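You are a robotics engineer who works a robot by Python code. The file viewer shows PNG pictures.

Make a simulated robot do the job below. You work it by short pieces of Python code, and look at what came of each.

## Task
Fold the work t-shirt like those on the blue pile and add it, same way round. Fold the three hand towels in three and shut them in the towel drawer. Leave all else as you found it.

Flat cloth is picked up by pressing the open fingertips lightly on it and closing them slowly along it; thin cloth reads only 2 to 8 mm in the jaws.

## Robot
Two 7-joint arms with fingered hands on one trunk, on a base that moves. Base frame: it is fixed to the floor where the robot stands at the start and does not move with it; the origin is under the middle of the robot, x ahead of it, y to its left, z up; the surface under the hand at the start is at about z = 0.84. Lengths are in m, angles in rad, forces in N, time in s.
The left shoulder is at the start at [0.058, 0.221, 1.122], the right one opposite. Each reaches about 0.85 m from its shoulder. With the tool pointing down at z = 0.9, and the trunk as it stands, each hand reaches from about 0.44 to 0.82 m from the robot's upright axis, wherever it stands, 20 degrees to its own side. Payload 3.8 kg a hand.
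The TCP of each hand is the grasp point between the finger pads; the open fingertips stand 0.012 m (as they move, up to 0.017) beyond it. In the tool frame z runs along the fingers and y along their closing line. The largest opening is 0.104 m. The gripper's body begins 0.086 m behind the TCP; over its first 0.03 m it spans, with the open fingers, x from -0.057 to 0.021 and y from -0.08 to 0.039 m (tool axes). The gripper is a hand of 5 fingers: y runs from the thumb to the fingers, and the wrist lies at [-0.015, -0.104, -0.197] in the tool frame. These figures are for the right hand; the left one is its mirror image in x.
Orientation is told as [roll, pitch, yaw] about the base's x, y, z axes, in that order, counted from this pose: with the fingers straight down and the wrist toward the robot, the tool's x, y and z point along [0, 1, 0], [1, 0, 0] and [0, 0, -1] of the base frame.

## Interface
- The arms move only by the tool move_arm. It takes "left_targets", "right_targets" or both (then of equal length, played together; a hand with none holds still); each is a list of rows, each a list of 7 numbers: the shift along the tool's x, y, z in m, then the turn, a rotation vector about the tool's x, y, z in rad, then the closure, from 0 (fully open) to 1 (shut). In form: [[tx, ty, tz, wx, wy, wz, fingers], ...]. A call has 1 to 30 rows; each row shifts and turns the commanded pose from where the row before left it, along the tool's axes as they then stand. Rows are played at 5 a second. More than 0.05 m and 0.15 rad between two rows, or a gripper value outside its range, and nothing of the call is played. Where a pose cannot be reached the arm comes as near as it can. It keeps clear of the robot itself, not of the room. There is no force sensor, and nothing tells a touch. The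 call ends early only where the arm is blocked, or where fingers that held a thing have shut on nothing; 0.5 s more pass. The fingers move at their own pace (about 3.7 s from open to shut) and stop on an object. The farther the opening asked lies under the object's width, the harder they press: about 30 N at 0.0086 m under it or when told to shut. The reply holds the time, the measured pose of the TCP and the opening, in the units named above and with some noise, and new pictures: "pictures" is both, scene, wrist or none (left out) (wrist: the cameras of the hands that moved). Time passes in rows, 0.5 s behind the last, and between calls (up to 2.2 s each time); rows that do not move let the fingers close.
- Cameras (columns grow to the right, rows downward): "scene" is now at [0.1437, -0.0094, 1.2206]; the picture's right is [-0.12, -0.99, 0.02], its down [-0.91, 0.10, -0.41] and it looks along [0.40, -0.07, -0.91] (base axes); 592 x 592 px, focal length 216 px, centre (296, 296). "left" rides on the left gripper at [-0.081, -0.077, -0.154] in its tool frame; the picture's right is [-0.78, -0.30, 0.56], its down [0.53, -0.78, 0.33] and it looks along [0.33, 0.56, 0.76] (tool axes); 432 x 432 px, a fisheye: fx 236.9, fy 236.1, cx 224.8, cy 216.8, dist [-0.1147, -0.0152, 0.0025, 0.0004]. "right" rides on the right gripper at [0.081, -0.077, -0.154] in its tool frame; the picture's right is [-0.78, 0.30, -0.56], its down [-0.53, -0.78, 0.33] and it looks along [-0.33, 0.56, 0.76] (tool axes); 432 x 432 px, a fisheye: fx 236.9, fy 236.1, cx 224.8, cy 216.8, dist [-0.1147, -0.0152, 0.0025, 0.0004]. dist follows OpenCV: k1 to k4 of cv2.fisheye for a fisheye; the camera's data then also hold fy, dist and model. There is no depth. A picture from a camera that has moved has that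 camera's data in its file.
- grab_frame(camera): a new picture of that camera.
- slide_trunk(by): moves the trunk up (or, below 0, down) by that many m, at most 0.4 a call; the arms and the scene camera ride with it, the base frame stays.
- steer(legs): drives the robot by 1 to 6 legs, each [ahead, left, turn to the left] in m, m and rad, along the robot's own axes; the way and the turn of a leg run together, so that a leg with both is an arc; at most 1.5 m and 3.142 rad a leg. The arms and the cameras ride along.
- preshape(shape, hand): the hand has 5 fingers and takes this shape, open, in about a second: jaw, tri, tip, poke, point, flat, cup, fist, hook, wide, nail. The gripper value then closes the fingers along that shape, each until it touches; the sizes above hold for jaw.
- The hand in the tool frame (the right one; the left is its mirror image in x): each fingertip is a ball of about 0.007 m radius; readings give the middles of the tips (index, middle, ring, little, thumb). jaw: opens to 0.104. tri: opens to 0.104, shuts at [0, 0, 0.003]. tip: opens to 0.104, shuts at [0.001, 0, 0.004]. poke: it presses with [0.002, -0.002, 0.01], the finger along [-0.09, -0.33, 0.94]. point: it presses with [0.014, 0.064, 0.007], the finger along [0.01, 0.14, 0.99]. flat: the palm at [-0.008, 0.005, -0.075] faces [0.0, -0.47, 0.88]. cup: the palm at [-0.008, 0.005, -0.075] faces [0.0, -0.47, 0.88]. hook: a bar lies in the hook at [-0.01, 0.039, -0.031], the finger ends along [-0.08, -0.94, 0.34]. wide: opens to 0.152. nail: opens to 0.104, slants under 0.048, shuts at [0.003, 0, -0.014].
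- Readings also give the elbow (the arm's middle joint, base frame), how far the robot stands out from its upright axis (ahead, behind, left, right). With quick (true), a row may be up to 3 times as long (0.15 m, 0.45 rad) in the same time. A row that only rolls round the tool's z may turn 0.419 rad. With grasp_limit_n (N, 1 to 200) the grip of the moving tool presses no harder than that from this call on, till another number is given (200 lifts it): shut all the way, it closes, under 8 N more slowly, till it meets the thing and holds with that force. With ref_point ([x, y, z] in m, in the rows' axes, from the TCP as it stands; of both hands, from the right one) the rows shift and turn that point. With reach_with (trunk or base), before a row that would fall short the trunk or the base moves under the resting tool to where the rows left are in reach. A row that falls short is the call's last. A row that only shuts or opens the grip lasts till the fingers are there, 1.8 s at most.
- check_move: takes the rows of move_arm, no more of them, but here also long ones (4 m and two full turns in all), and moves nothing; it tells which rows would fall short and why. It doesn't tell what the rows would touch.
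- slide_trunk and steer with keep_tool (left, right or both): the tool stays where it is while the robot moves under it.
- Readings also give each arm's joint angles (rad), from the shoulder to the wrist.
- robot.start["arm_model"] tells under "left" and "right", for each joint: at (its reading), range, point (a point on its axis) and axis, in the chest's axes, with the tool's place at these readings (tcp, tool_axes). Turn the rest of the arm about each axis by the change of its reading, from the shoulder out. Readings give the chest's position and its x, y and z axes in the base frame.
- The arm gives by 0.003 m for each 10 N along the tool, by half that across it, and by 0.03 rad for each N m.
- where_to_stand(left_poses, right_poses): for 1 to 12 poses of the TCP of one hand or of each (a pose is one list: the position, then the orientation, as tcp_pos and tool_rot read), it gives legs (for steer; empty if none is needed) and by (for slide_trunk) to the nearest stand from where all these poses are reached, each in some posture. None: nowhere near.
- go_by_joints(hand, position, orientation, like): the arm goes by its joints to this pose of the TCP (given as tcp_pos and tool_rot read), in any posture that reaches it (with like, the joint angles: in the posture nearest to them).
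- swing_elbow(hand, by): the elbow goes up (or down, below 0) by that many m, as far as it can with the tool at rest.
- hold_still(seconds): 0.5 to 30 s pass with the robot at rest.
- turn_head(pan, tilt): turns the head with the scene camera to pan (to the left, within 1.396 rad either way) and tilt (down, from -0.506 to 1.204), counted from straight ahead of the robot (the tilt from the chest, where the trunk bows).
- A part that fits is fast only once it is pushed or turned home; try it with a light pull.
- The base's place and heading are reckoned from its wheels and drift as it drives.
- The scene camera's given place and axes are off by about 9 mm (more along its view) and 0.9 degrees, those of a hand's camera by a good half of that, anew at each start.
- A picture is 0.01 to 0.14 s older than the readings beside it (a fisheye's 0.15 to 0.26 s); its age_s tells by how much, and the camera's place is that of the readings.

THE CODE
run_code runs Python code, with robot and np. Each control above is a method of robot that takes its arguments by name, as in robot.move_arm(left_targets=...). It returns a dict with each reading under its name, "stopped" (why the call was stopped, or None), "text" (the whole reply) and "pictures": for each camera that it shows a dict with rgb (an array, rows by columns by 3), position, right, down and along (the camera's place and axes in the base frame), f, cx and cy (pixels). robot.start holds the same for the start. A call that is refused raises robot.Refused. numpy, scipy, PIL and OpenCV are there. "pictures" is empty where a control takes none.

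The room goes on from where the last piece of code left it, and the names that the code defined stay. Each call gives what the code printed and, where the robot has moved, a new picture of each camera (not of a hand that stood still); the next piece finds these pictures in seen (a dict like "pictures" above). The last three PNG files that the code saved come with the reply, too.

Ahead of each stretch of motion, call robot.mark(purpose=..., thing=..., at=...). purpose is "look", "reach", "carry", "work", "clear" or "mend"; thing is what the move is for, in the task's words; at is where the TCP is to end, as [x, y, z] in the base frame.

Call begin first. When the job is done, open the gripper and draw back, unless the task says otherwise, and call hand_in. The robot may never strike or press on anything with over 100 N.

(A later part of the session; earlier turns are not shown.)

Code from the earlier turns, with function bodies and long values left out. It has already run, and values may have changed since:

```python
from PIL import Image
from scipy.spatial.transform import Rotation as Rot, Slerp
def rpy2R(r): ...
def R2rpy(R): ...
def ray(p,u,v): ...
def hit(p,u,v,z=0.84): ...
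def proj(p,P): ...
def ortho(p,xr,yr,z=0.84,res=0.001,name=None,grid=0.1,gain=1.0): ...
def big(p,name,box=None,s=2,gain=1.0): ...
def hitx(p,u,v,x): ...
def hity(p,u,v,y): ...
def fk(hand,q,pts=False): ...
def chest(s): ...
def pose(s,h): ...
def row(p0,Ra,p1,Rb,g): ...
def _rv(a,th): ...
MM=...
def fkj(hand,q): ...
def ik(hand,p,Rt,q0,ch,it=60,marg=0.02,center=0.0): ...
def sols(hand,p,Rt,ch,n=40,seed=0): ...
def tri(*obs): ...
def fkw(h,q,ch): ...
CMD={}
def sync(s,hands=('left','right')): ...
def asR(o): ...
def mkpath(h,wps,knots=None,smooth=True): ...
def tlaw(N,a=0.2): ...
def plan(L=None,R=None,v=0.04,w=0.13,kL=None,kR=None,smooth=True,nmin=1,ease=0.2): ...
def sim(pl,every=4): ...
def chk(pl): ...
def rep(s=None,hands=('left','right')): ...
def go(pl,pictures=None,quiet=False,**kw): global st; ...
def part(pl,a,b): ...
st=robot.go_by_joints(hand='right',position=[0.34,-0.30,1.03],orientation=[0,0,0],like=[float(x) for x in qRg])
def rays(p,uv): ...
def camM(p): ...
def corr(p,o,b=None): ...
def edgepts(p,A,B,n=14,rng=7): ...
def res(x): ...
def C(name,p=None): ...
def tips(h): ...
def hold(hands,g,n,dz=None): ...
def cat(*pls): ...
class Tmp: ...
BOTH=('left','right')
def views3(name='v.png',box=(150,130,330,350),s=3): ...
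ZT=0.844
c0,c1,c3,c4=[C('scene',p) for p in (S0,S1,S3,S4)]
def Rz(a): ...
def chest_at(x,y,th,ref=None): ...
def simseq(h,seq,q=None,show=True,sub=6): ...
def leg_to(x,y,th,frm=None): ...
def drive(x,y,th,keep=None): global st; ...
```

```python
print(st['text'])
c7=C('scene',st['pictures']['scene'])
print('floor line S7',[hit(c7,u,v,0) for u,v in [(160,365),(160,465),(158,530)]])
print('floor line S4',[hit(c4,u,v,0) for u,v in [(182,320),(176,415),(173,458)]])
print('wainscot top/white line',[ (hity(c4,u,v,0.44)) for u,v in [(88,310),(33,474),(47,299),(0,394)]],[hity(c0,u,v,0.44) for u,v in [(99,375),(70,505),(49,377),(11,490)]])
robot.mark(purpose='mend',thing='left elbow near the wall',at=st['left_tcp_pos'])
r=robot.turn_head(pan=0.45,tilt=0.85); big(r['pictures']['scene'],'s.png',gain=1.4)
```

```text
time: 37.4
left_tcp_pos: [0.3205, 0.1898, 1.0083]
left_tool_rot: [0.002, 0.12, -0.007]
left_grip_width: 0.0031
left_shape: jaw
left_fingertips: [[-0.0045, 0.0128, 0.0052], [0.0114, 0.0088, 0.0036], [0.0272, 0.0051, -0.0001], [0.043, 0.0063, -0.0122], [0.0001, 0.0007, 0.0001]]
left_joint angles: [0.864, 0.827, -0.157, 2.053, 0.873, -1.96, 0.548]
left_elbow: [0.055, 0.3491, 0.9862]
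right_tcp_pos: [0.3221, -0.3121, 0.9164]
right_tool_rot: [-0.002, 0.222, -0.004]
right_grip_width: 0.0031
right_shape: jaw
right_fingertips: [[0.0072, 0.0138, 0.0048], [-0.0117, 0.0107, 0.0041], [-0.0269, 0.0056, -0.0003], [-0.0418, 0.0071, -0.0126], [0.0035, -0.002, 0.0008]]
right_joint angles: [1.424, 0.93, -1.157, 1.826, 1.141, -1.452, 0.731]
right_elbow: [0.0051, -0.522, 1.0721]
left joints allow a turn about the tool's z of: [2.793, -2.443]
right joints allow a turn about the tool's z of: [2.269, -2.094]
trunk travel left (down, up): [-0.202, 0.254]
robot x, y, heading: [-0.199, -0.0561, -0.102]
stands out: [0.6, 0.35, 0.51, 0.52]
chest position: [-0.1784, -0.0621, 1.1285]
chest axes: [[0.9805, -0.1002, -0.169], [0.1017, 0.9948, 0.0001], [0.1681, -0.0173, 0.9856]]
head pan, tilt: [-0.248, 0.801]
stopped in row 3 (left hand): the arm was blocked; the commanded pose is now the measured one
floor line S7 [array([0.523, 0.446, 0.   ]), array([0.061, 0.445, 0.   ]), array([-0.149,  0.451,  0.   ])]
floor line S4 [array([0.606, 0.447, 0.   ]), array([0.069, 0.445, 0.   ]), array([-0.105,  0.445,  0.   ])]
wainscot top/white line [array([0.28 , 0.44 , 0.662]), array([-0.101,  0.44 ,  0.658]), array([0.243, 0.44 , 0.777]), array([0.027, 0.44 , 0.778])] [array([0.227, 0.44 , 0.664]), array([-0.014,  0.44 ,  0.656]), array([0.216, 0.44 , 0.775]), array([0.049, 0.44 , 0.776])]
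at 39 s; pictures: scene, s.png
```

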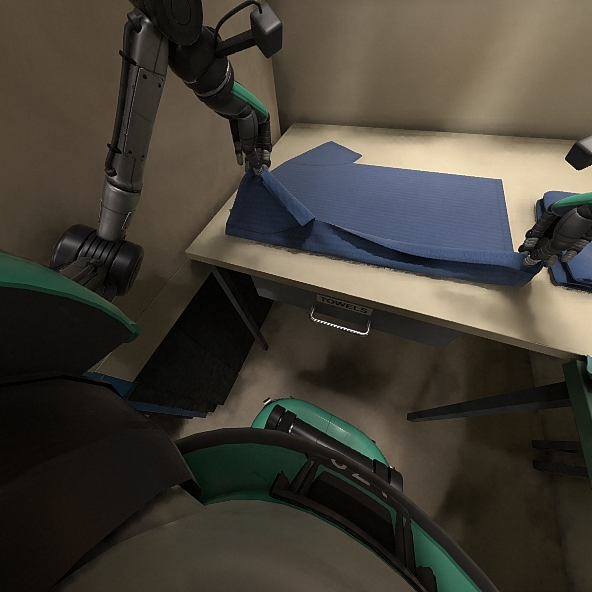

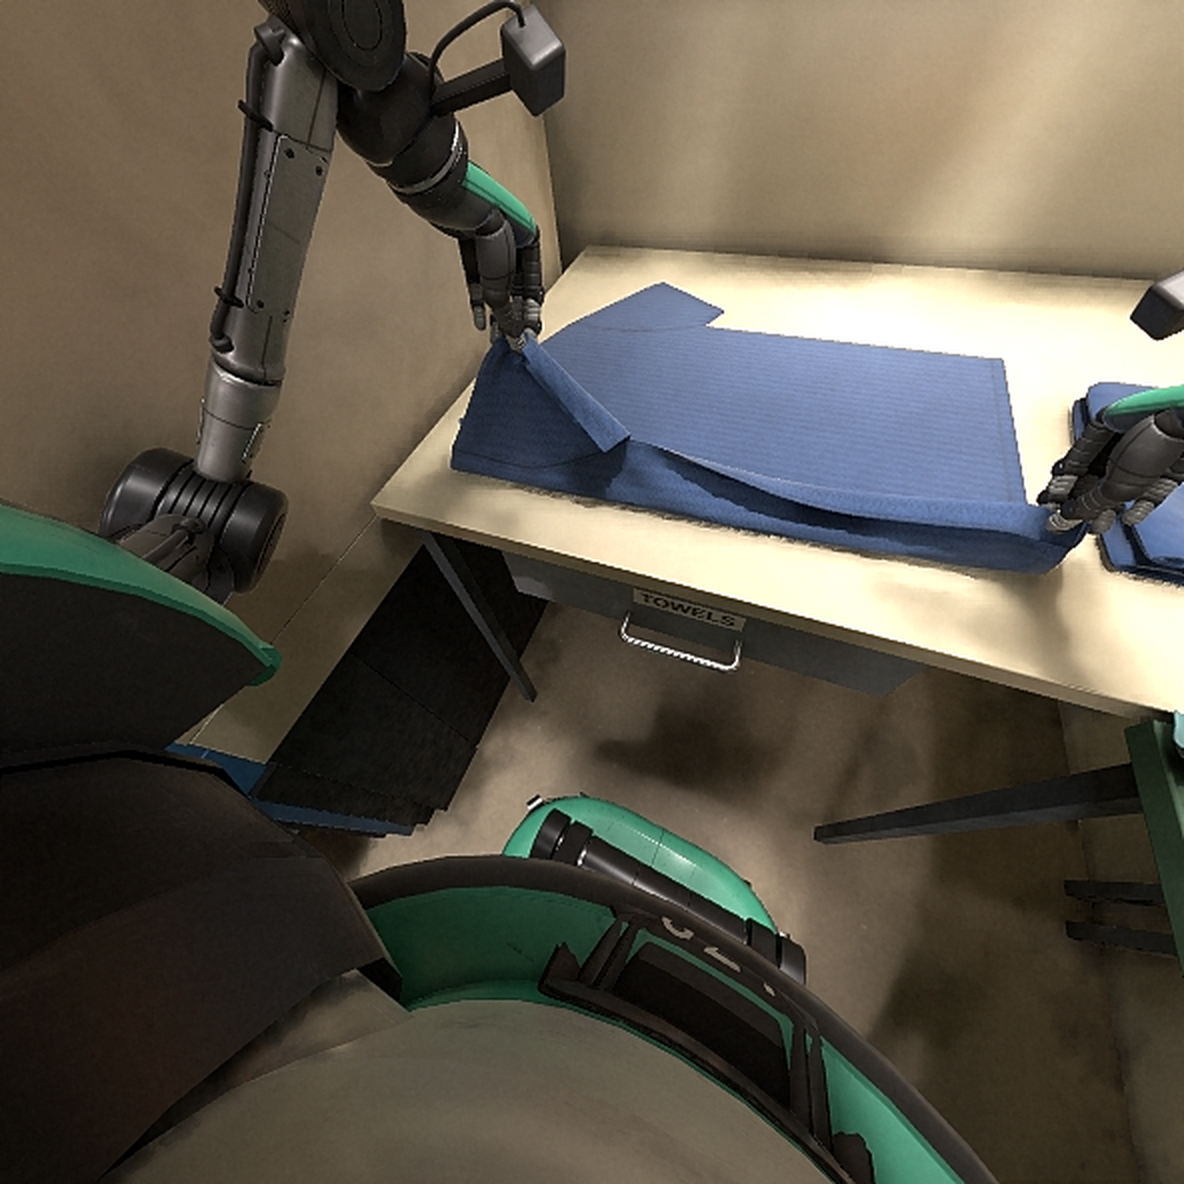

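```python
st=r
robot.mark(purpose='mend',thing='left elbow away from the wall',at=st['left_tcp_pos'])
drive(-0.205,-0.10,-0.10,'both')
pl=plan(L=[([0.42,0.193,0.965],[0,0.1,0],1),([0.497,0.193,0.885],[0,0.3,0],1)],R=[([0.352,-0.311,0.908],[0,0.35,0],1),([0.38,-0.311,0.884],[0,0.45,0],1)],kL=[0.5,1],kR=[0.5,1],v=0.024,ease=0.3)
sim(pl,2); chk(pl)
```

```text
t 40.6 stopped None base [-0.2038, -0.103, -0.098] chest [-0.1838, -0.1058, 1.1284] out [0.6, 0.35, 0.52, 0.49]
  left [0.3208, 0.1901, 1.008] [0.002, 0.12, -0.005] w 0.0031 elb [0.0319, 0.3208, 0.9902] q [0.801, 0.892, -0.059, 1.995, 0.913, -1.908, 0.447] dev [ 0.  0. -0.]
  right [0.3231, -0.3119, 0.9169] [-0.002, 0.222, -0.002] w 0.0025 elb [0.0262, -0.5448, 1.067] q [1.438, 0.817, -1.173, 1.805, 1.098, -1.494, 0.81] dev [0.001 0.    0.001]
left 12 rows
  1 [0.344 0.191 1.002] q [ 0.84  0.87 -0.11  1.92  0.87 -1.86  0.42] elb [0.041 0.316 0.991] wr [0.262 0.206 1.209] 
  3 [0.383 0.192 0.986] q [ 0.91  0.82 -0.2   1.77  0.81 -1.77  0.36] elb [0.056 0.303 0.992] wr [0.299 0.207 1.193] 
  5 [0.42  0.193 0.965] q [ 0.97  0.77 -0.27  1.62  0.75 -1.68  0.31] elb [0.071 0.289 0.993] wr [0.336 0.208 1.172] 
  7 [0.453 0.193 0.938] q [ 1.06  0.69 -0.35  1.41  0.71 -1.62  0.24] elb [0.091 0.269 0.998] wr [0.378 0.208 1.148] 
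  9 [0.483 0.193 0.905] q [ 1.19  0.59 -0.43  1.11  0.67 -1.57  0.15] elb [0.118 0.239 1.013] wr [0.427 0.208 1.121] 
  11 [0.497 0.193 0.885] q [ 1.28  0.52 -0.47  0.88  0.65 -1.52  0.08] elb [0.135 0.217 1.03 ] wr [0.456 0.208 1.104] 
right 12 rows
  1 [ 0.329 -0.312  0.916] q [ 1.45  0.78 -1.18  1.75  1.12 -1.51  0.78] elb [ 0.033 -0.538  1.068] wr [ 0.277 -0.326  1.133] 
  3 [ 0.341 -0.311  0.913] q [ 1.47  0.73 -1.18  1.64  1.14 -1.53  0.73] elb [ 0.045 -0.525  1.069] wr [ 0.3   -0.326  1.132] 
  5 [ 0.352 -0.311  0.908] q [ 1.48  0.67 -1.19  1.53  1.17 -1.55  0.69] elb [ 0.057 -0.512  1.069] wr [ 0.322 -0.326  1.129] 
  7 [ 0.363 -0.311  0.901] q [ 1.49  0.61 -1.2   1.42  1.18 -1.55  0.64] elb [ 0.067 -0.499  1.069] wr [ 0.342 -0.326  1.123] 
  9 [ 0.374 -0.311  0.89 ] q [ 1.5   0.55 -1.21  1.31  1.19 -1.55  0.59] elb [ 0.077 -0.485  1.069] wr [ 0.362 -0.326  1.113] 
  11 [ 0.38  -0.311  0.884] q [ 1.5   0.52 -1.22  1.24  1.19 -1.55  0.56] elb [ 0.081 -0.477  1.068] wr [ 0.372 -0.326  1.107] 
CHECK: every row is in reach
at 41 s; pictures: scene
```

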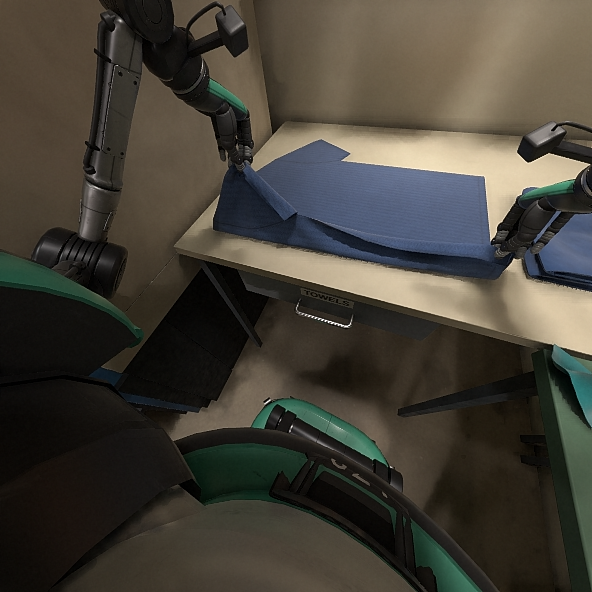

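```python
robot.mark(purpose='work',thing='work t-shirt, fold the near side',at=[0.497,0.193,0.885])
go(pl,pictures='both')
def top(name='o.png',xr=(0.15,0.95),yr=(-0.85,0.45),z=None,res=0.001,p=None,**k): return ortho(C('scene',p if p is not None else st['pictures']['scene']),xr,yr,z=z or ZT,name=name,res=res,**k)
top(); big(st['pictures']['scene'],'s.png',box=(180,80,592,330),s=3,gain=1.2)
```

```text
t 43.6 stopped None base [-0.2038, -0.1029, -0.098] chest [-0.184, -0.1063, 1.1287] out [0.73, 0.35, 0.43, 0.42]
  left [0.4968, 0.1924, 0.8856] [0.002, 0.302, 0.002] w 0.0031 elb [0.134, 0.2219, 1.0359] q [1.302, 0.541, -0.543, 0.876, 0.71, -1.51, 0.106] dev [-0.    -0.001  0.001]
  right [0.3796, -0.312, 0.8838] [0.0, 0.447, 0.002] w 0.0026 elb [0.0799, -0.4781, 1.066] q [1.491, 0.524, -1.208, 1.251, 1.183, -1.552, 0.557] dev [-0.    -0.001 -0.   ]
at 44 s; pictures: scene, right, left, o.png, s.png
```

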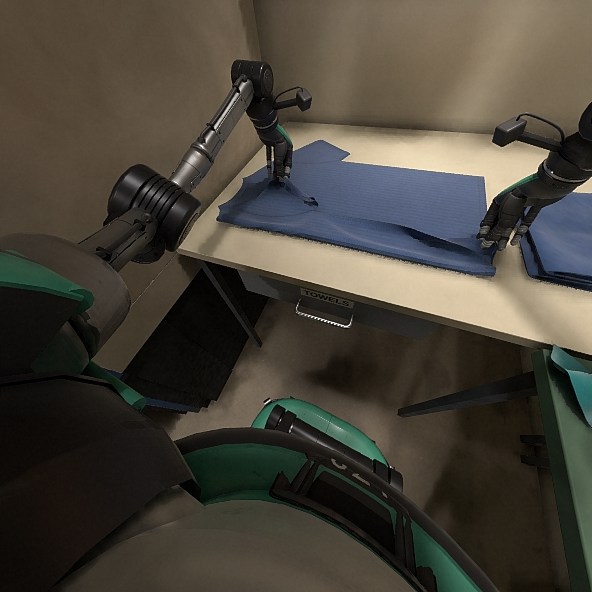

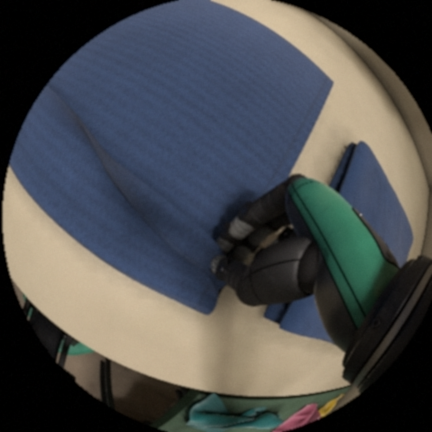

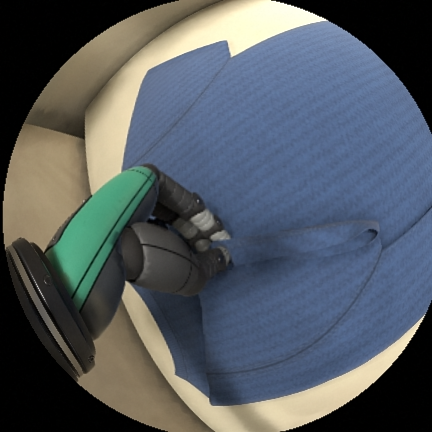

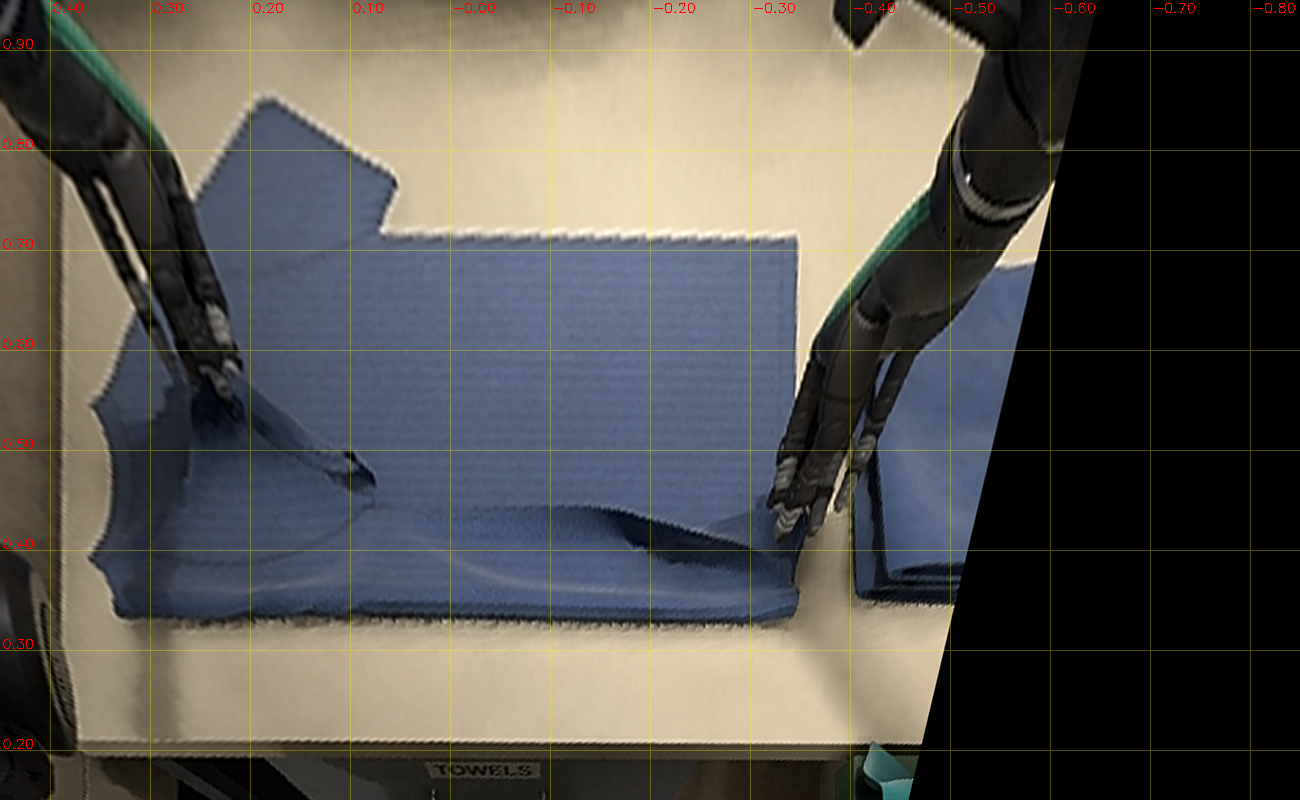

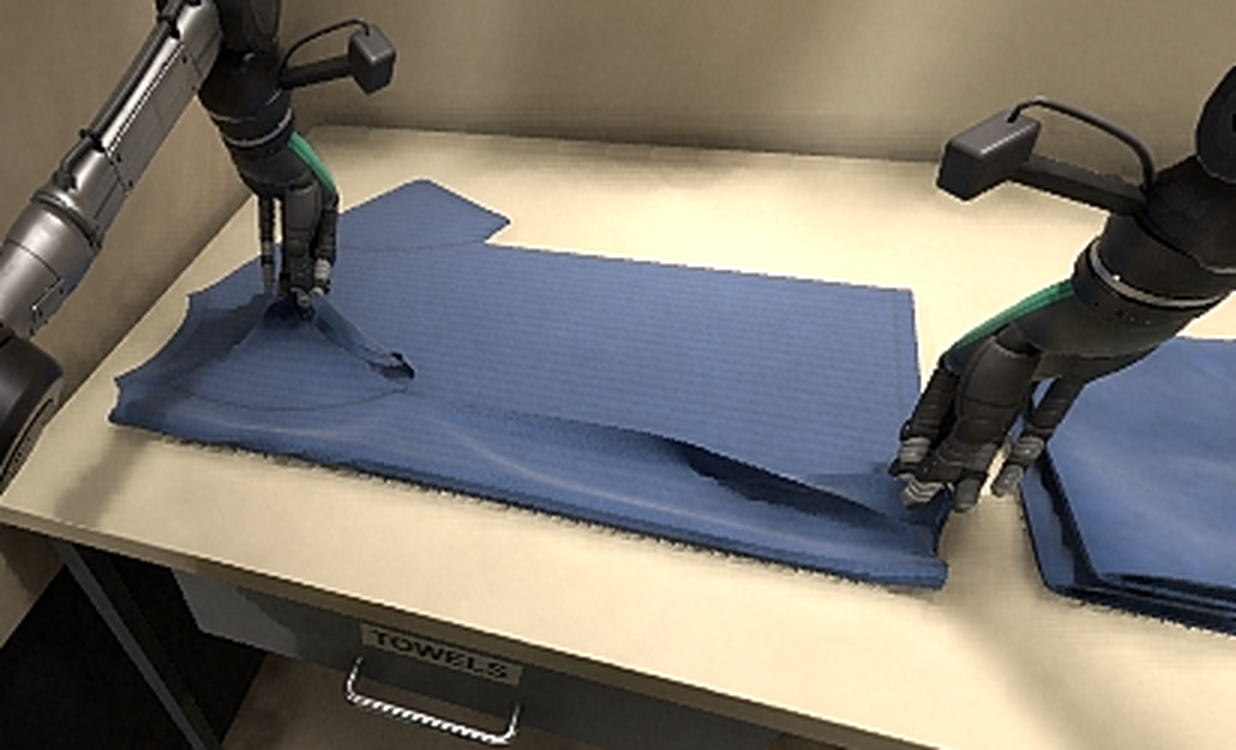

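```python
robot.mark(purpose='clear',thing='work t-shirt, near side',at=[0.52,0.193,0.94])
with Tmp() as T:
    T.add(hold(BOTH,0.6,7))
    T.add(plan(L=[([0.52,0.193,0.94],[0,0.0,0],0.55)],R=[([0.42,-0.311,0.94],[0,0.1,0],0.55)],v=0.02,w=0.08))
go(T.pl,pictures='both')
top(); big(st['pictures']['scene'],'s.png',box=(180,80,592,330),s=3,gain=1.2)
```

```text
t 48.3 stopped None base [-0.2038, -0.1029, -0.098] chest [-0.1842, -0.1062, 1.1287] out [0.75, 0.35, 0.46, 0.45]
  left [0.5193, 0.192, 0.9406] [-0.002, -0.001, 0.0] w 0.0458 elb [0.1109, 0.253, 1.018] q [1.185, 0.648, -0.461, 1.194, 0.688, -1.372, 0.202] dev [-0.001 -0.001  0.001]
  right [0.4201, -0.3113, 0.9409] [0.004, 0.101, 0.002] w 0.0449 elb [0.0661, -0.502, 1.0749] q [1.508, 0.62, -1.161, 1.45, 1.016, -1.377, 0.654] dev [ 0.    -0.     0.001]
at 48 s; pictures: scene, right, left, o.png, s.png
```

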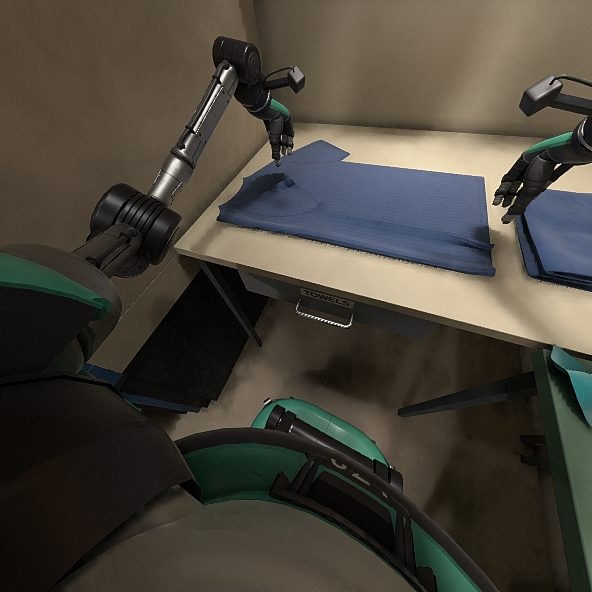

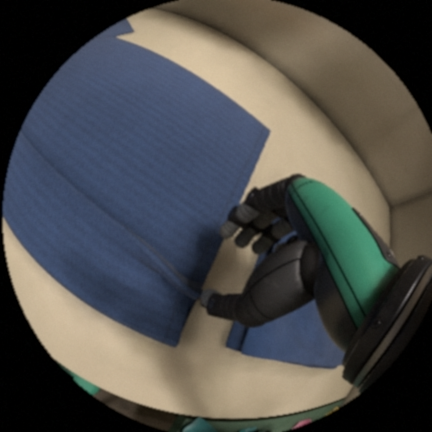

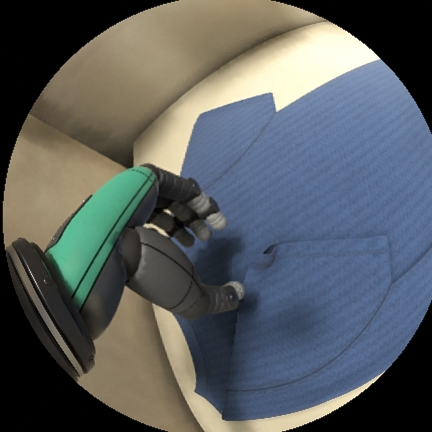

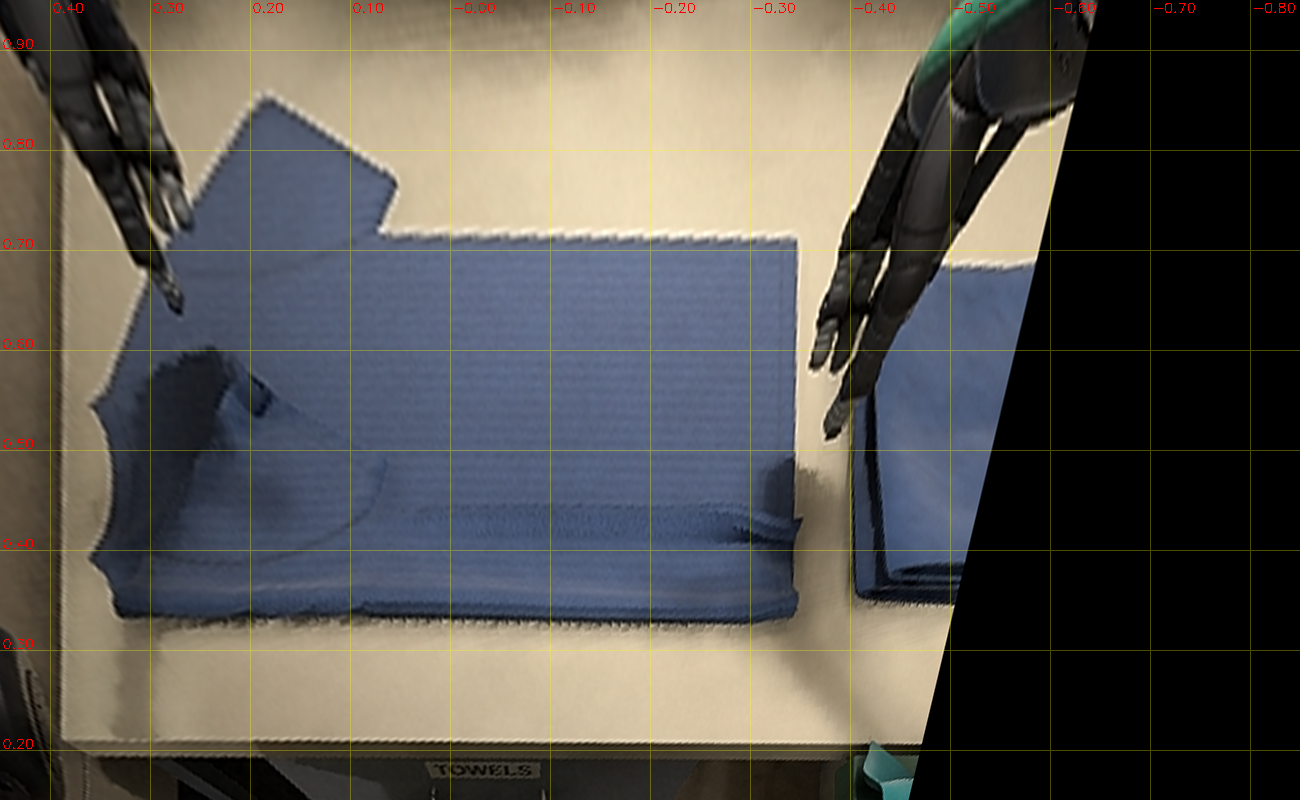

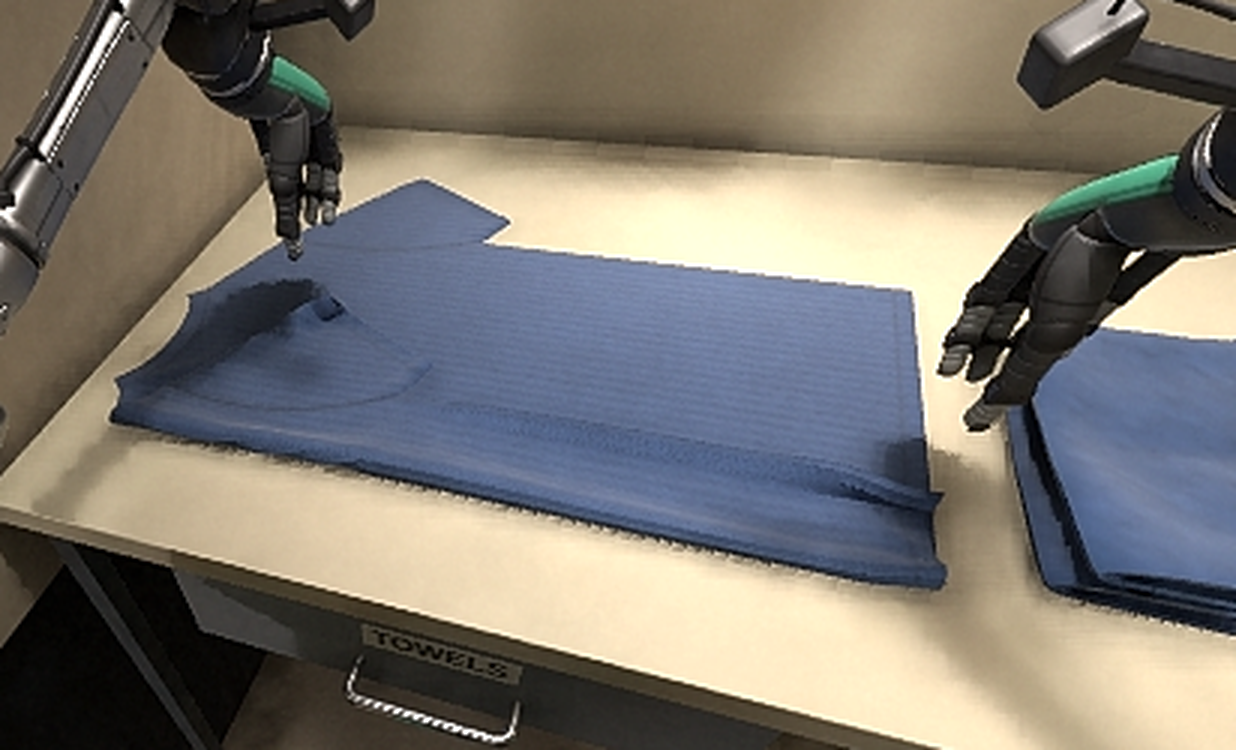

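```python
def ride(h,b,ref=None):
    ref=ref or st; bx,by,bt=ref['robot x, y, heading']; D=Rz(b[2]-bt); p,R=pose(ref,h)
    return np.array([b[0],b[1],0])+D@(p-[bx,by,0]),D@R
c=C('scene',st['pictures']['scene'])
print('leg',hit(c,398,411,0),hit(c,400,416,0),'left leg',hit(c,261,346,0))
b=(0.0,-0.06,-0.28); ch=chest_at(*b); b2=(-0.17,-0.11,-0.0); ch2=chest_at(*b2)
simseq('left',[(*ride('left',b),ch),([0.807,0.183,0.852],[0,0,0],ch),([0.72,0.183,0.965],[0,-0.1,0],ch),([0.60,0.183,1.01],[0,-0.2,0],ch),([0.60,0.183,1.01],[0,-0.2,0],ch2),([0.51,0.183,0.965],[0,-0.25,0],ch2),([0.437,0.183,0.888],[0,-0.3,0],ch2)])
simseq('right',[(*ride('right',b),ch),([0.676,-0.315,0.854],[0,0,0],ch),([0.64,-0.315,0.908],[0,-0.1,0],ch),([0.60,-0.315,0.917],[0,-0.25,0],ch),([0.60,-0.315,0.917],[0,-0.25,0],ch2),([0.547,-0.315,0.884],[0,-0.45,0],ch2)])
```

```text
leg [ 0.173 -0.435  0.   ] [ 0.154 -0.446  0.   ] left leg [0.249 0.35  0.   ]
  l [0.765 0.099 0.941] [-0.   -0.   -0.18] q [ 1.19  0.65 -0.46  1.19  0.69 -1.37  0.2 ] elb [0.374 0.233 1.018] wr [0.664 0.133 1.138] 
  l [0.807 0.183 0.852] [0. 0. 0.] q [ 1.19  0.62 -0.46  0.82  0.62 -1.1   0.16] elb [0.376 0.226 1.016] wr [0.703 0.198 1.049] 
  l [0.72  0.183 0.965] [ 0.  -0.1  0. ] q [ 0.93  0.92 -0.3   1.56  0.71 -1.39  0.42] elb [0.322 0.311 1.007] wr [0.596 0.198 1.151] 
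  l [0.6   0.183 1.01 ] [ 0.  -0.2  0. ] q [ 0.33  1.18  0.21  2.14  0.85 -1.45  0.68] elb [0.238 0.384 1.024] wr [0.459 0.198 1.183] 
  l [0.6   0.183 1.01 ] [ 0.  -0.2  0. ] q [ 1.44  0.48 -0.62  0.95  0.68 -1.16  0.17] elb [0.152 0.228 1.066] wr [0.459 0.198 1.183] 
  l [0.51  0.183 0.965] [ 0.   -0.25  0.  ] q [ 1.05  0.77 -0.54  1.58  0.68 -1.2   0.42] elb [0.075 0.302 1.001] wr [0.36  0.198 1.13 ] 
  l [0.437 0.183 0.888] [ 0.  -0.3  0. ] q [ 0.64  0.98 -0.46  1.91  0.57 -1.01  0.65] elb [-0.008  0.345  0.98 ] wr [0.279 0.198 1.046] 
  r [ 0.576 -0.378  0.941] [ 0.    0.1  -0.18] q [ 1.51  0.62 -1.16  1.45  1.02 -1.38  0.65] elb [ 0.193 -0.501  1.075] wr [ 0.49  -0.378  1.148] 
  r [ 0.676 -0.315  0.854] [0. 0. 0.] q [ 1.45  0.25 -1.23  0.92  0.95 -1.    0.4 ] elb [ 0.252 -0.411  1.05 ] wr [ 0.571 -0.33   1.051] 
  r [ 0.64  -0.315  0.908] [ 0.  -0.1  0. ] q [ 1.45  0.47 -1.21  1.34  0.87 -1.08  0.59] elb [ 0.219 -0.466  1.054] wr [ 0.516 -0.33   1.094] 
  r [ 0.6   -0.315  0.917] [ 0.   -0.25  0.  ] q [ 1.36  0.66 -1.2   1.68  0.7  -1.03  0.78] elb [ 0.175 -0.507  1.041] wr [ 0.45  -0.33   1.082] 
  r [ 0.6   -0.315  0.917] [ 0.   -0.25  0.  ] q [ 1.46  0.53 -1.17  1.08  0.75 -0.89  0.63] elb [ 0.147 -0.457  1.059] wr [ 0.45  -0.33   1.082] 
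  r [ 0.547 -0.315  0.884] [ 0.   -0.45  0.  ] q [ 1.23  0.76 -1.17  1.52  0.34 -0.82  1.04] elb [ 0.095 -0.515  1.021] wr [ 0.367 -0.33   1.016]
at 48 s; pictures: none, as the robot has not moved
```

```python
def ride2(p,R,b1,b2):
    D=Rz(b2[2]-b1[2]); return np.array([b2[0],b2[1],0])+D@(np.array(p)-[b1[0],b1[1],0]),D@asR(R)
b=(0.0,-0.07,-0.27); ch=chest_at(*b)
for b2 in [(-0.15,-0.145,-0.16),(-0.17,-0.12,-0.2)]:
    ch2=chest_at(*b2); pa=[0.725,0.183,0.975]; oa=[0,-0.05,-0.04]; pb,Rb=ride2(pa,oa,b,b2); print(b2)
    simseq('left',[(*ride('left',b),ch),([0.807,0.183,0.852],[0,0,0],ch),(pa,oa,ch),(pb,Rb,ch2),([0.49,0.183,0.945],[0,-0.15,0.05],ch2),([0.437,0.183,0.888],[0,-0.25,0.05],ch2)])
    simseq('right',[(*ride('right',b),ch),([0.676,-0.315,0.854],[0,0,0],ch),([0.60,-0.315,0.917],[0,-0.25,0],ch),([0.60,-0.315,0.917],[0,-0.25,0],ch2),([0.547,-0.315,0.884],[0,-0.45,0],ch2)])
```

```text
(-0.15, -0.145, -0.16)
  l [0.763 0.097 0.941] [-0.   -0.   -0.17] q [ 1.19  0.65 -0.46  1.19  0.69 -1.37  0.2 ] elb [0.371 0.226 1.018] wr [0.663 0.13  1.138] 
  l [0.807 0.183 0.852] [0. 0. 0.] q [ 1.2   0.62 -0.46  0.79  0.63 -1.09  0.13] elb [0.375 0.217 1.019] wr [0.703 0.198 1.049] 
  l [0.725 0.183 0.975] [ 0.   -0.05 -0.04] q [ 1.02  0.88 -0.32  1.45  0.75 -1.43  0.31] elb [0.333 0.293 1.017] wr [0.612 0.203 1.167] 
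  l [0.543 0.186 0.975] [ 0.   -0.05  0.07] q [ 1.02  0.88 -0.32  1.45  0.75 -1.43  0.31] elb [0.141 0.253 1.017] wr [0.428 0.193 1.167] 
  l [0.49  0.183 0.945] [ 0.   -0.15  0.05] q [ 0.59  1.06 -0.12  1.8   0.8  -1.28  0.47] elb [0.07  0.298 1.002] wr [0.357 0.191 1.124] 
  l [0.437 0.183 0.888] [ 0.   -0.25  0.05] q [-0.    1.06  0.23  2.06  0.66 -1.06  0.6 ] elb [-0.01   0.316  0.982] wr [0.287 0.191 1.053] 
  r [ 0.579 -0.382  0.941] [ 0.    0.1  -0.17] q [ 1.51  0.62 -1.16  1.45  1.02 -1.38  0.65] elb [ 0.198 -0.509  1.075] wr [ 0.493 -0.383  1.148] 
  r [ 0.676 -0.315  0.854] [0. 0. 0.] q [ 1.45  0.25 -1.23  0.94  0.94 -1.01  0.43] elb [ 0.255 -0.42   1.049] wr [ 0.571 -0.33   1.051] 
  r [ 0.6   -0.315  0.917] [ 0.   -0.25  0.  ] q [ 1.37  0.66 -1.21  1.69  0.68 -1.04  0.81] elb [ 0.18  -0.515  1.041] wr [ 0.45  -0.33   1.082] 
  r [ 0.6   -0.315  0.917] [ 0.   -0.25  0.  ] q [ 1.5   0.23 -1.22  0.93  0.72 -0.89  0.64] elb [ 0.147 -0.459  1.063] wr [ 0.45  -0.33   1.082] 
  r [ 0.547 -0.315  0.884] [ 0.   -0.45  0.  ] q [ 1.3   0.48 -1.26  1.43  0.3  -0.86  1.05] elb [ 0.101 -0.524  1.015] wr [ 0.367 -0.33   1.016] 
(-0.17, -0.12, -0.2)
  l [0.763 0.097 0.941] [-0.   -0.   -0.17] q [ 1.19  0.65 -0.46  1.19  0.69 -1.37  0.2 ] elb [0.371 0.226 1.018] wr [0.663 0.13  1.138] 
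  l [0.807 0.183 0.852] [0. 0. 0.] q [ 1.2   0.62 -0.46  0.79  0.63 -1.09  0.13] elb [0.375 0.217 1.019] wr [0.703 0.198 1.049] 
  l [0.725 0.183 0.975] [ 0.   -0.05 -0.04] q [ 1.02  0.88 -0.32  1.45  0.75 -1.43  0.31] elb [0.333 0.293 1.017] wr [0.612 0.203 1.167] 
  l [0.536 0.183 0.975] [ 0.   -0.05  0.03] q [ 1.02  0.88 -0.32  1.45  0.75 -1.43  0.31] elb [0.136 0.266 1.017] wr [0.421 0.195 1.167] 
  l [0.49  0.183 0.945] [ 0.   -0.15  0.05] q [ 0.64  1.04 -0.16  1.77  0.76 -1.3   0.5 ] elb [0.075 0.309 1.   ] wr [0.357 0.191 1.124] 
  l [0.437 0.183 0.888] [ 0.   -0.25  0.05] q [ 0.06  1.08  0.16  2.04  0.62 -1.07  0.67] elb [-0.002  0.336  0.987] wr [0.287 0.191 1.053] 
  r [ 0.579 -0.382  0.941] [ 0.    0.1  -0.17] q [ 1.51  0.62 -1.16  1.45  1.02 -1.38  0.65] elb [ 0.198 -0.509  1.075] wr [ 0.493 -0.383  1.148] 
  r [ 0.676 -0.315  0.854] [0. 0. 0.] q [ 1.45  0.25 -1.23  0.94  0.94 -1.01  0.43] elb [ 0.255 -0.42   1.049] wr [ 0.571 -0.33   1.051] 
  r [ 0.6   -0.315  0.917] [ 0.   -0.25  0.  ] q [ 1.37  0.66 -1.21  1.69  0.68 -1.04  0.81] elb [ 0.18  -0.515  1.041] wr [ 0.45  -0.33   1.082] 
  r [ 0.6   -0.315  0.917] [ 0.   -0.25  0.  ] q [ 1.55  0.07 -1.2   0.62  0.84 -0.77  0.44] elb [ 0.129 -0.402  1.078] wr [ 0.45  -0.33   1.082] 
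  r [ 0.547 -0.315  0.884] [ 0.   -0.45  0.  ] q [ 1.34  0.41 -1.26  1.27  0.37 -0.75  0.96] elb [ 0.08  -0.491  1.021] wr [ 0.367 -0.33   1.016]
at 48 s; pictures: none, as the robot has not moved
```

```python
robot.mark(purpose='reach',thing='work t-shirt, far sleeve and far hem corner',at=[0.807,0.183,0.89])
if drive(-0.008,-0.06,-0.27):
    pl=plan(L=[([0.807,0.183,0.895],[0,0,0],0.55)],R=[([0.676,-0.315,0.895],[0,0,0],0.55)],v=0.025)
    if chk(pl): go(pl,pictures='both')
top()
def two(xl,yl,xr_,yr_,z=None,name='w.png',hw=0.15,res=0.0006):
    a=ortho(C('left',st['pictures']['left']),(xl-hw,xl+hw),(yl-hw,yl+hw),z=z or ZT,res=res,grid=0.05); b=ortho(C('right',st['pictures']['right']),(xr_-hw,xr_+hw),(yr_-hw,yr_+hw),z=z or ZT,res=res,grid=0.05,gain=1.3)
    n=min(len(a),len(b)); Image.fromarray(np.hstack([a[:n],b[:n]])).save(name)
two(0.78,0.15,0.64,-0.28)
```

```text
t 50.7 stopped None base [-0.0066, -0.0598, -0.275] chest [0.0124, -0.0663, 1.1287] out [0.75, 0.34, 0.46, 0.45]
  left [0.7576, 0.1036, 0.9409] [-0.002, 0.0, -0.176] w 0.0458 elb [0.3669, 0.235, 1.0179] q [1.189, 0.646, -0.461, 1.189, 0.688, -1.374, 0.201] dev [ 0.238 -0.089  0.001]
  right [0.5708, -0.3744, 0.9408] [0.003, 0.102, -0.175] w 0.045 elb [0.19, -0.4999, 1.075] q [1.506, 0.62, -1.161, 1.45, 1.016, -1.379, 0.654] dev [ 0.151 -0.063  0.001]
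CHECK: every row is in reach
t 52.4 stopped None base [-0.0067, -0.0598, -0.275] chest [0.0128, -0.0666, 1.1287] out [0.79, 0.34, 0.52, 0.34]
  left [0.8072, 0.1828, 0.895] [-0.002, 0.0, -0.005] w 0.0458 elb [0.3789, 0.2211, 1.037] q [1.286, 0.604, -0.457, 0.782, 0.616, -1.166, 0.127] dev [ 0. -0.  0.]
  right [0.6757, -0.3148, 0.8945] [0.003, 0.002, 0.0] w 0.045 elb [0.2529, -0.4082, 1.066] q [1.508, 0.239, -1.182, 0.906, 0.969, -1.073, 0.37] dev [-0.     0.    -0.001]
at 52 s; pictures: scene, right, left, o.png, w.png
```

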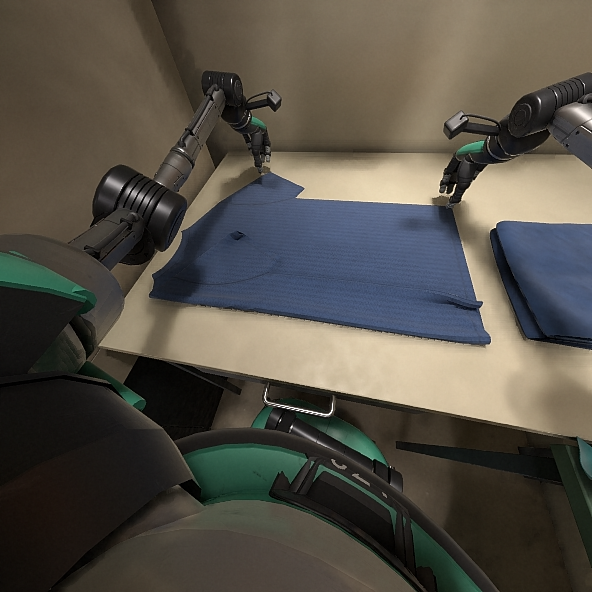

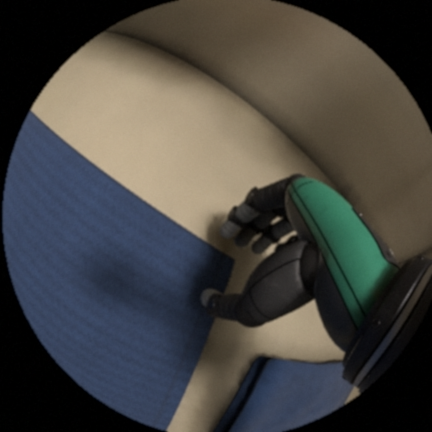

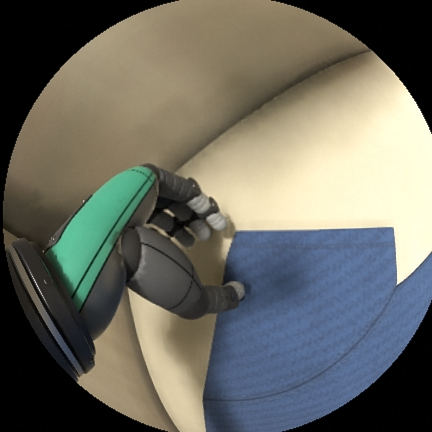

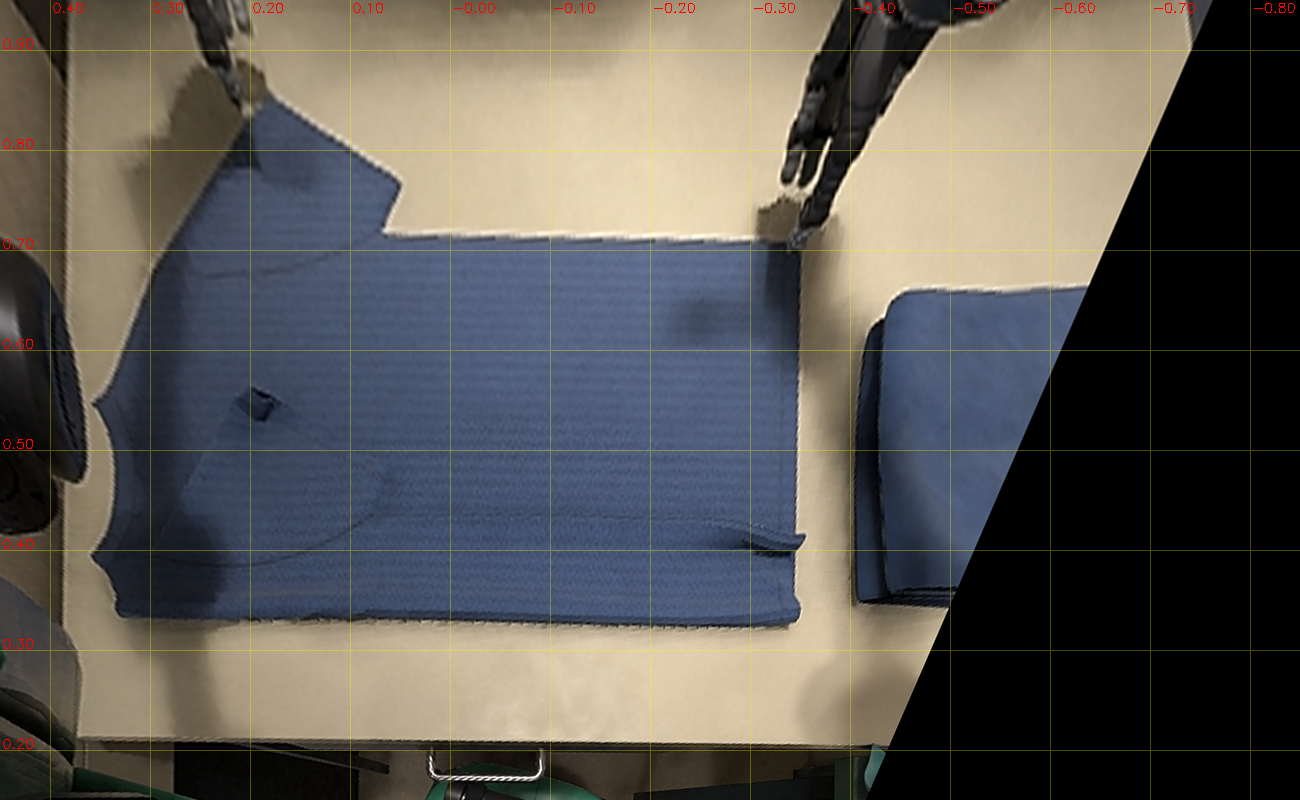

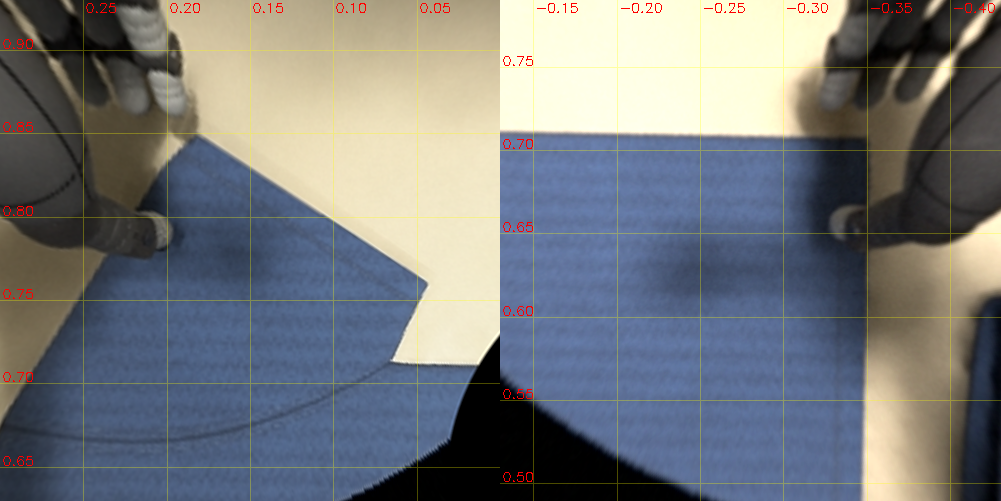

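```python
robot.mark(purpose='reach',thing='work t-shirt, far sleeve and far hem corner',at=[0.805,0.177,0.853])
go(plan(L=[([0.805,0.177,0.875],[0,0,0],0.56),([0.805,0.177,0.853],[0,0,0],0.56)],R=[([0.671,-0.321,0.875],[0,0,0],0.56),([0.671,-0.321,0.8535],[0,0,0],0.56)],v=0.013,ease=0.35))
dv={h:st[h+'_tcp_pos'][2]-CMD[h][0][2] for h in BOTH}; print(dv)
if min(dv.values())>0.0015:
    robot.mark(purpose='work',thing='work t-shirt, fold the far side',at=[0.725,0.177,0.975])
    with Tmp() as T:
        T.add(hold(BOTH,1.0,11)); T.add(hold(BOTH,1.0,2))
        T.add(plan(L=[([0.795,0.177,0.89],[0,0,0],1),([0.715,0.177,0.975],[0,-0.05,-0.04],1)],R=[([0.66,-0.321,0.882],[0,-0.03,0],1),([0.603,-0.321,0.917],[0,-0.25,0],1)],kL=[0.3,1],kR=[0.3,1],v=0.02,ease=0.3))
    go(T.pl,pictures='both'); top()
```

```text
t 53.9 stopped None base [-0.0067, -0.0598, -0.275] chest [0.0106, -0.0665, 1.1288] out [0.79, 0.34, 0.52, 0.35]
  left [0.8054, 0.1766, 0.8573] [-0.004, -0.011, -0.005] w 0.0464 elb [0.3739, 0.2179, 1.0211] q [1.22, 0.586, -0.454, 0.771, 0.606, -1.086, 0.141] dev [ 0.    -0.     0.004]
  right [0.671, -0.3208, 0.8579] [0.004, -0.005, -0.002] w 0.0455 elb [0.246, -0.4109, 1.0482] q [1.442, 0.255, -1.187, 0.911, 0.937, -1.009, 0.374] dev [0.    0.    0.004]
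{'left': np.float64(0.0042999999999999705), 'right': np.float64(0.0043999999999999595)}
t 60.4 stopped None base [-0.0067, -0.0598, -0.275] chest [0.0132, -0.066, 1.1281] out [0.7, 0.34, 0.51, 0.45]
  left [0.7155, 0.1775, 0.974] [0.005, -0.052, -0.041] w 0.0016 elb [0.3289, 0.2991, 1.0131] q [1.014, 0.871, -0.326, 1.492, 0.731, -1.456, 0.347] dev [ 0.001  0.001 -0.001]
  right [0.6036, -0.3203, 0.9167] [-0.002, -0.248, 0.002] w 0.0014 elb [0.1739, -0.503, 1.0379] q [1.353, 0.649, -1.178, 1.639, 0.705, -1.025, 0.744] dev [ 0.001  0.001 -0.   ]
at 60 s; pictures: scene, right, left, o.png
```

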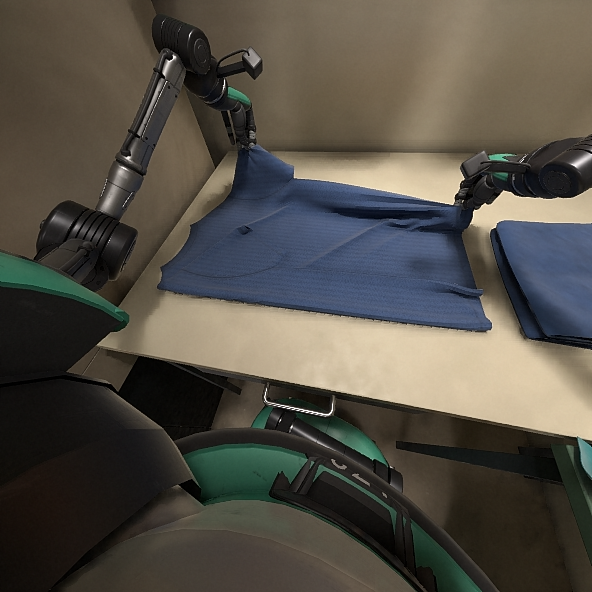

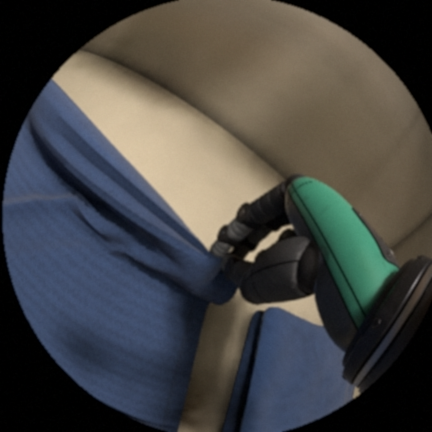

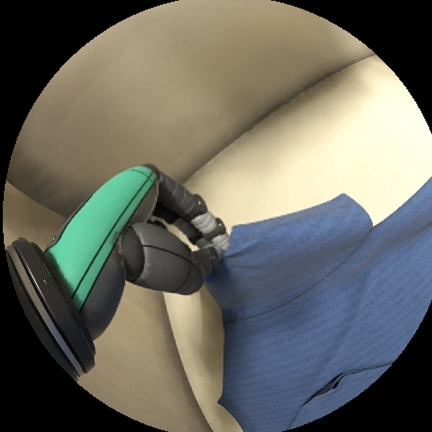

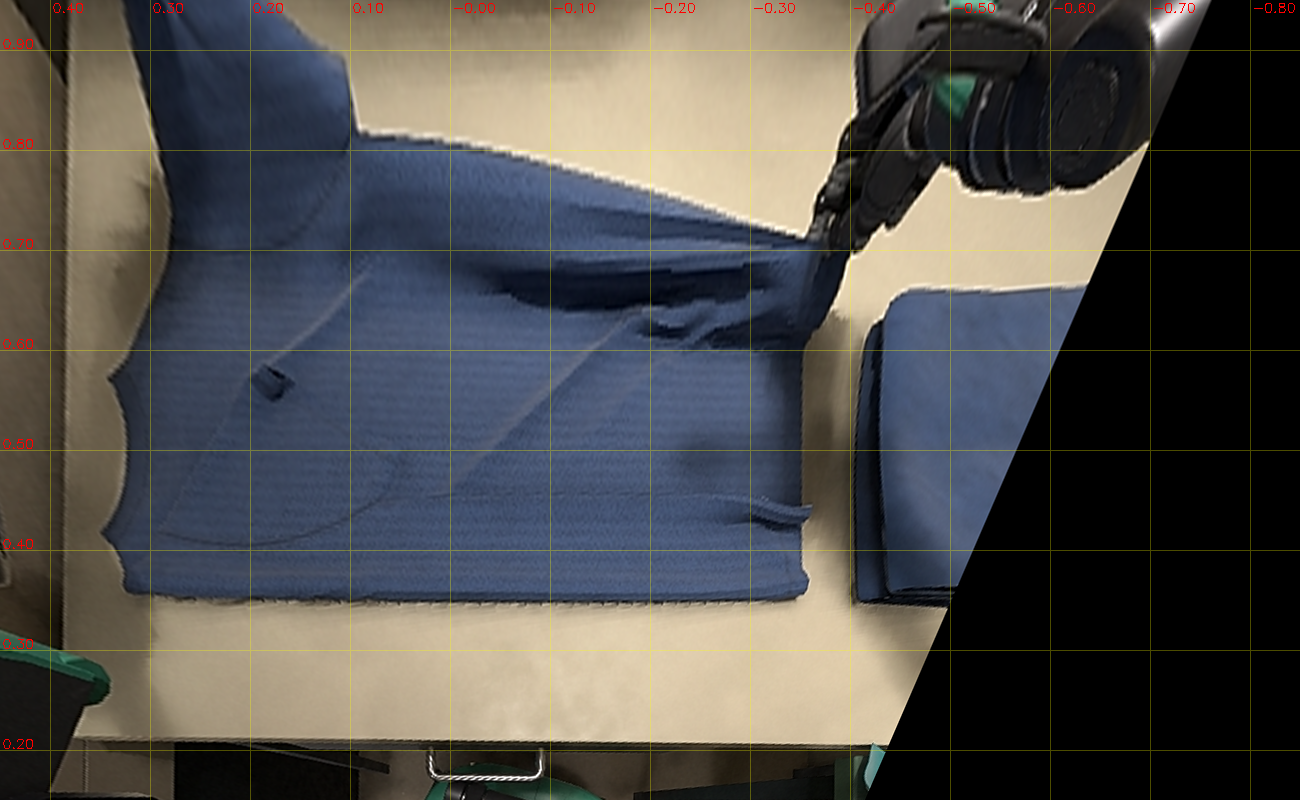

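```python
big(st['pictures']['scene'],'s.png',box=(280,150,510,300),s=5,gain=1.6)
big(st['pictures']['right'],'r.png',box=(0,80,300,400),s=3,gain=1.8)
```

```text
at 60 s; pictures: s.png, r.png
```

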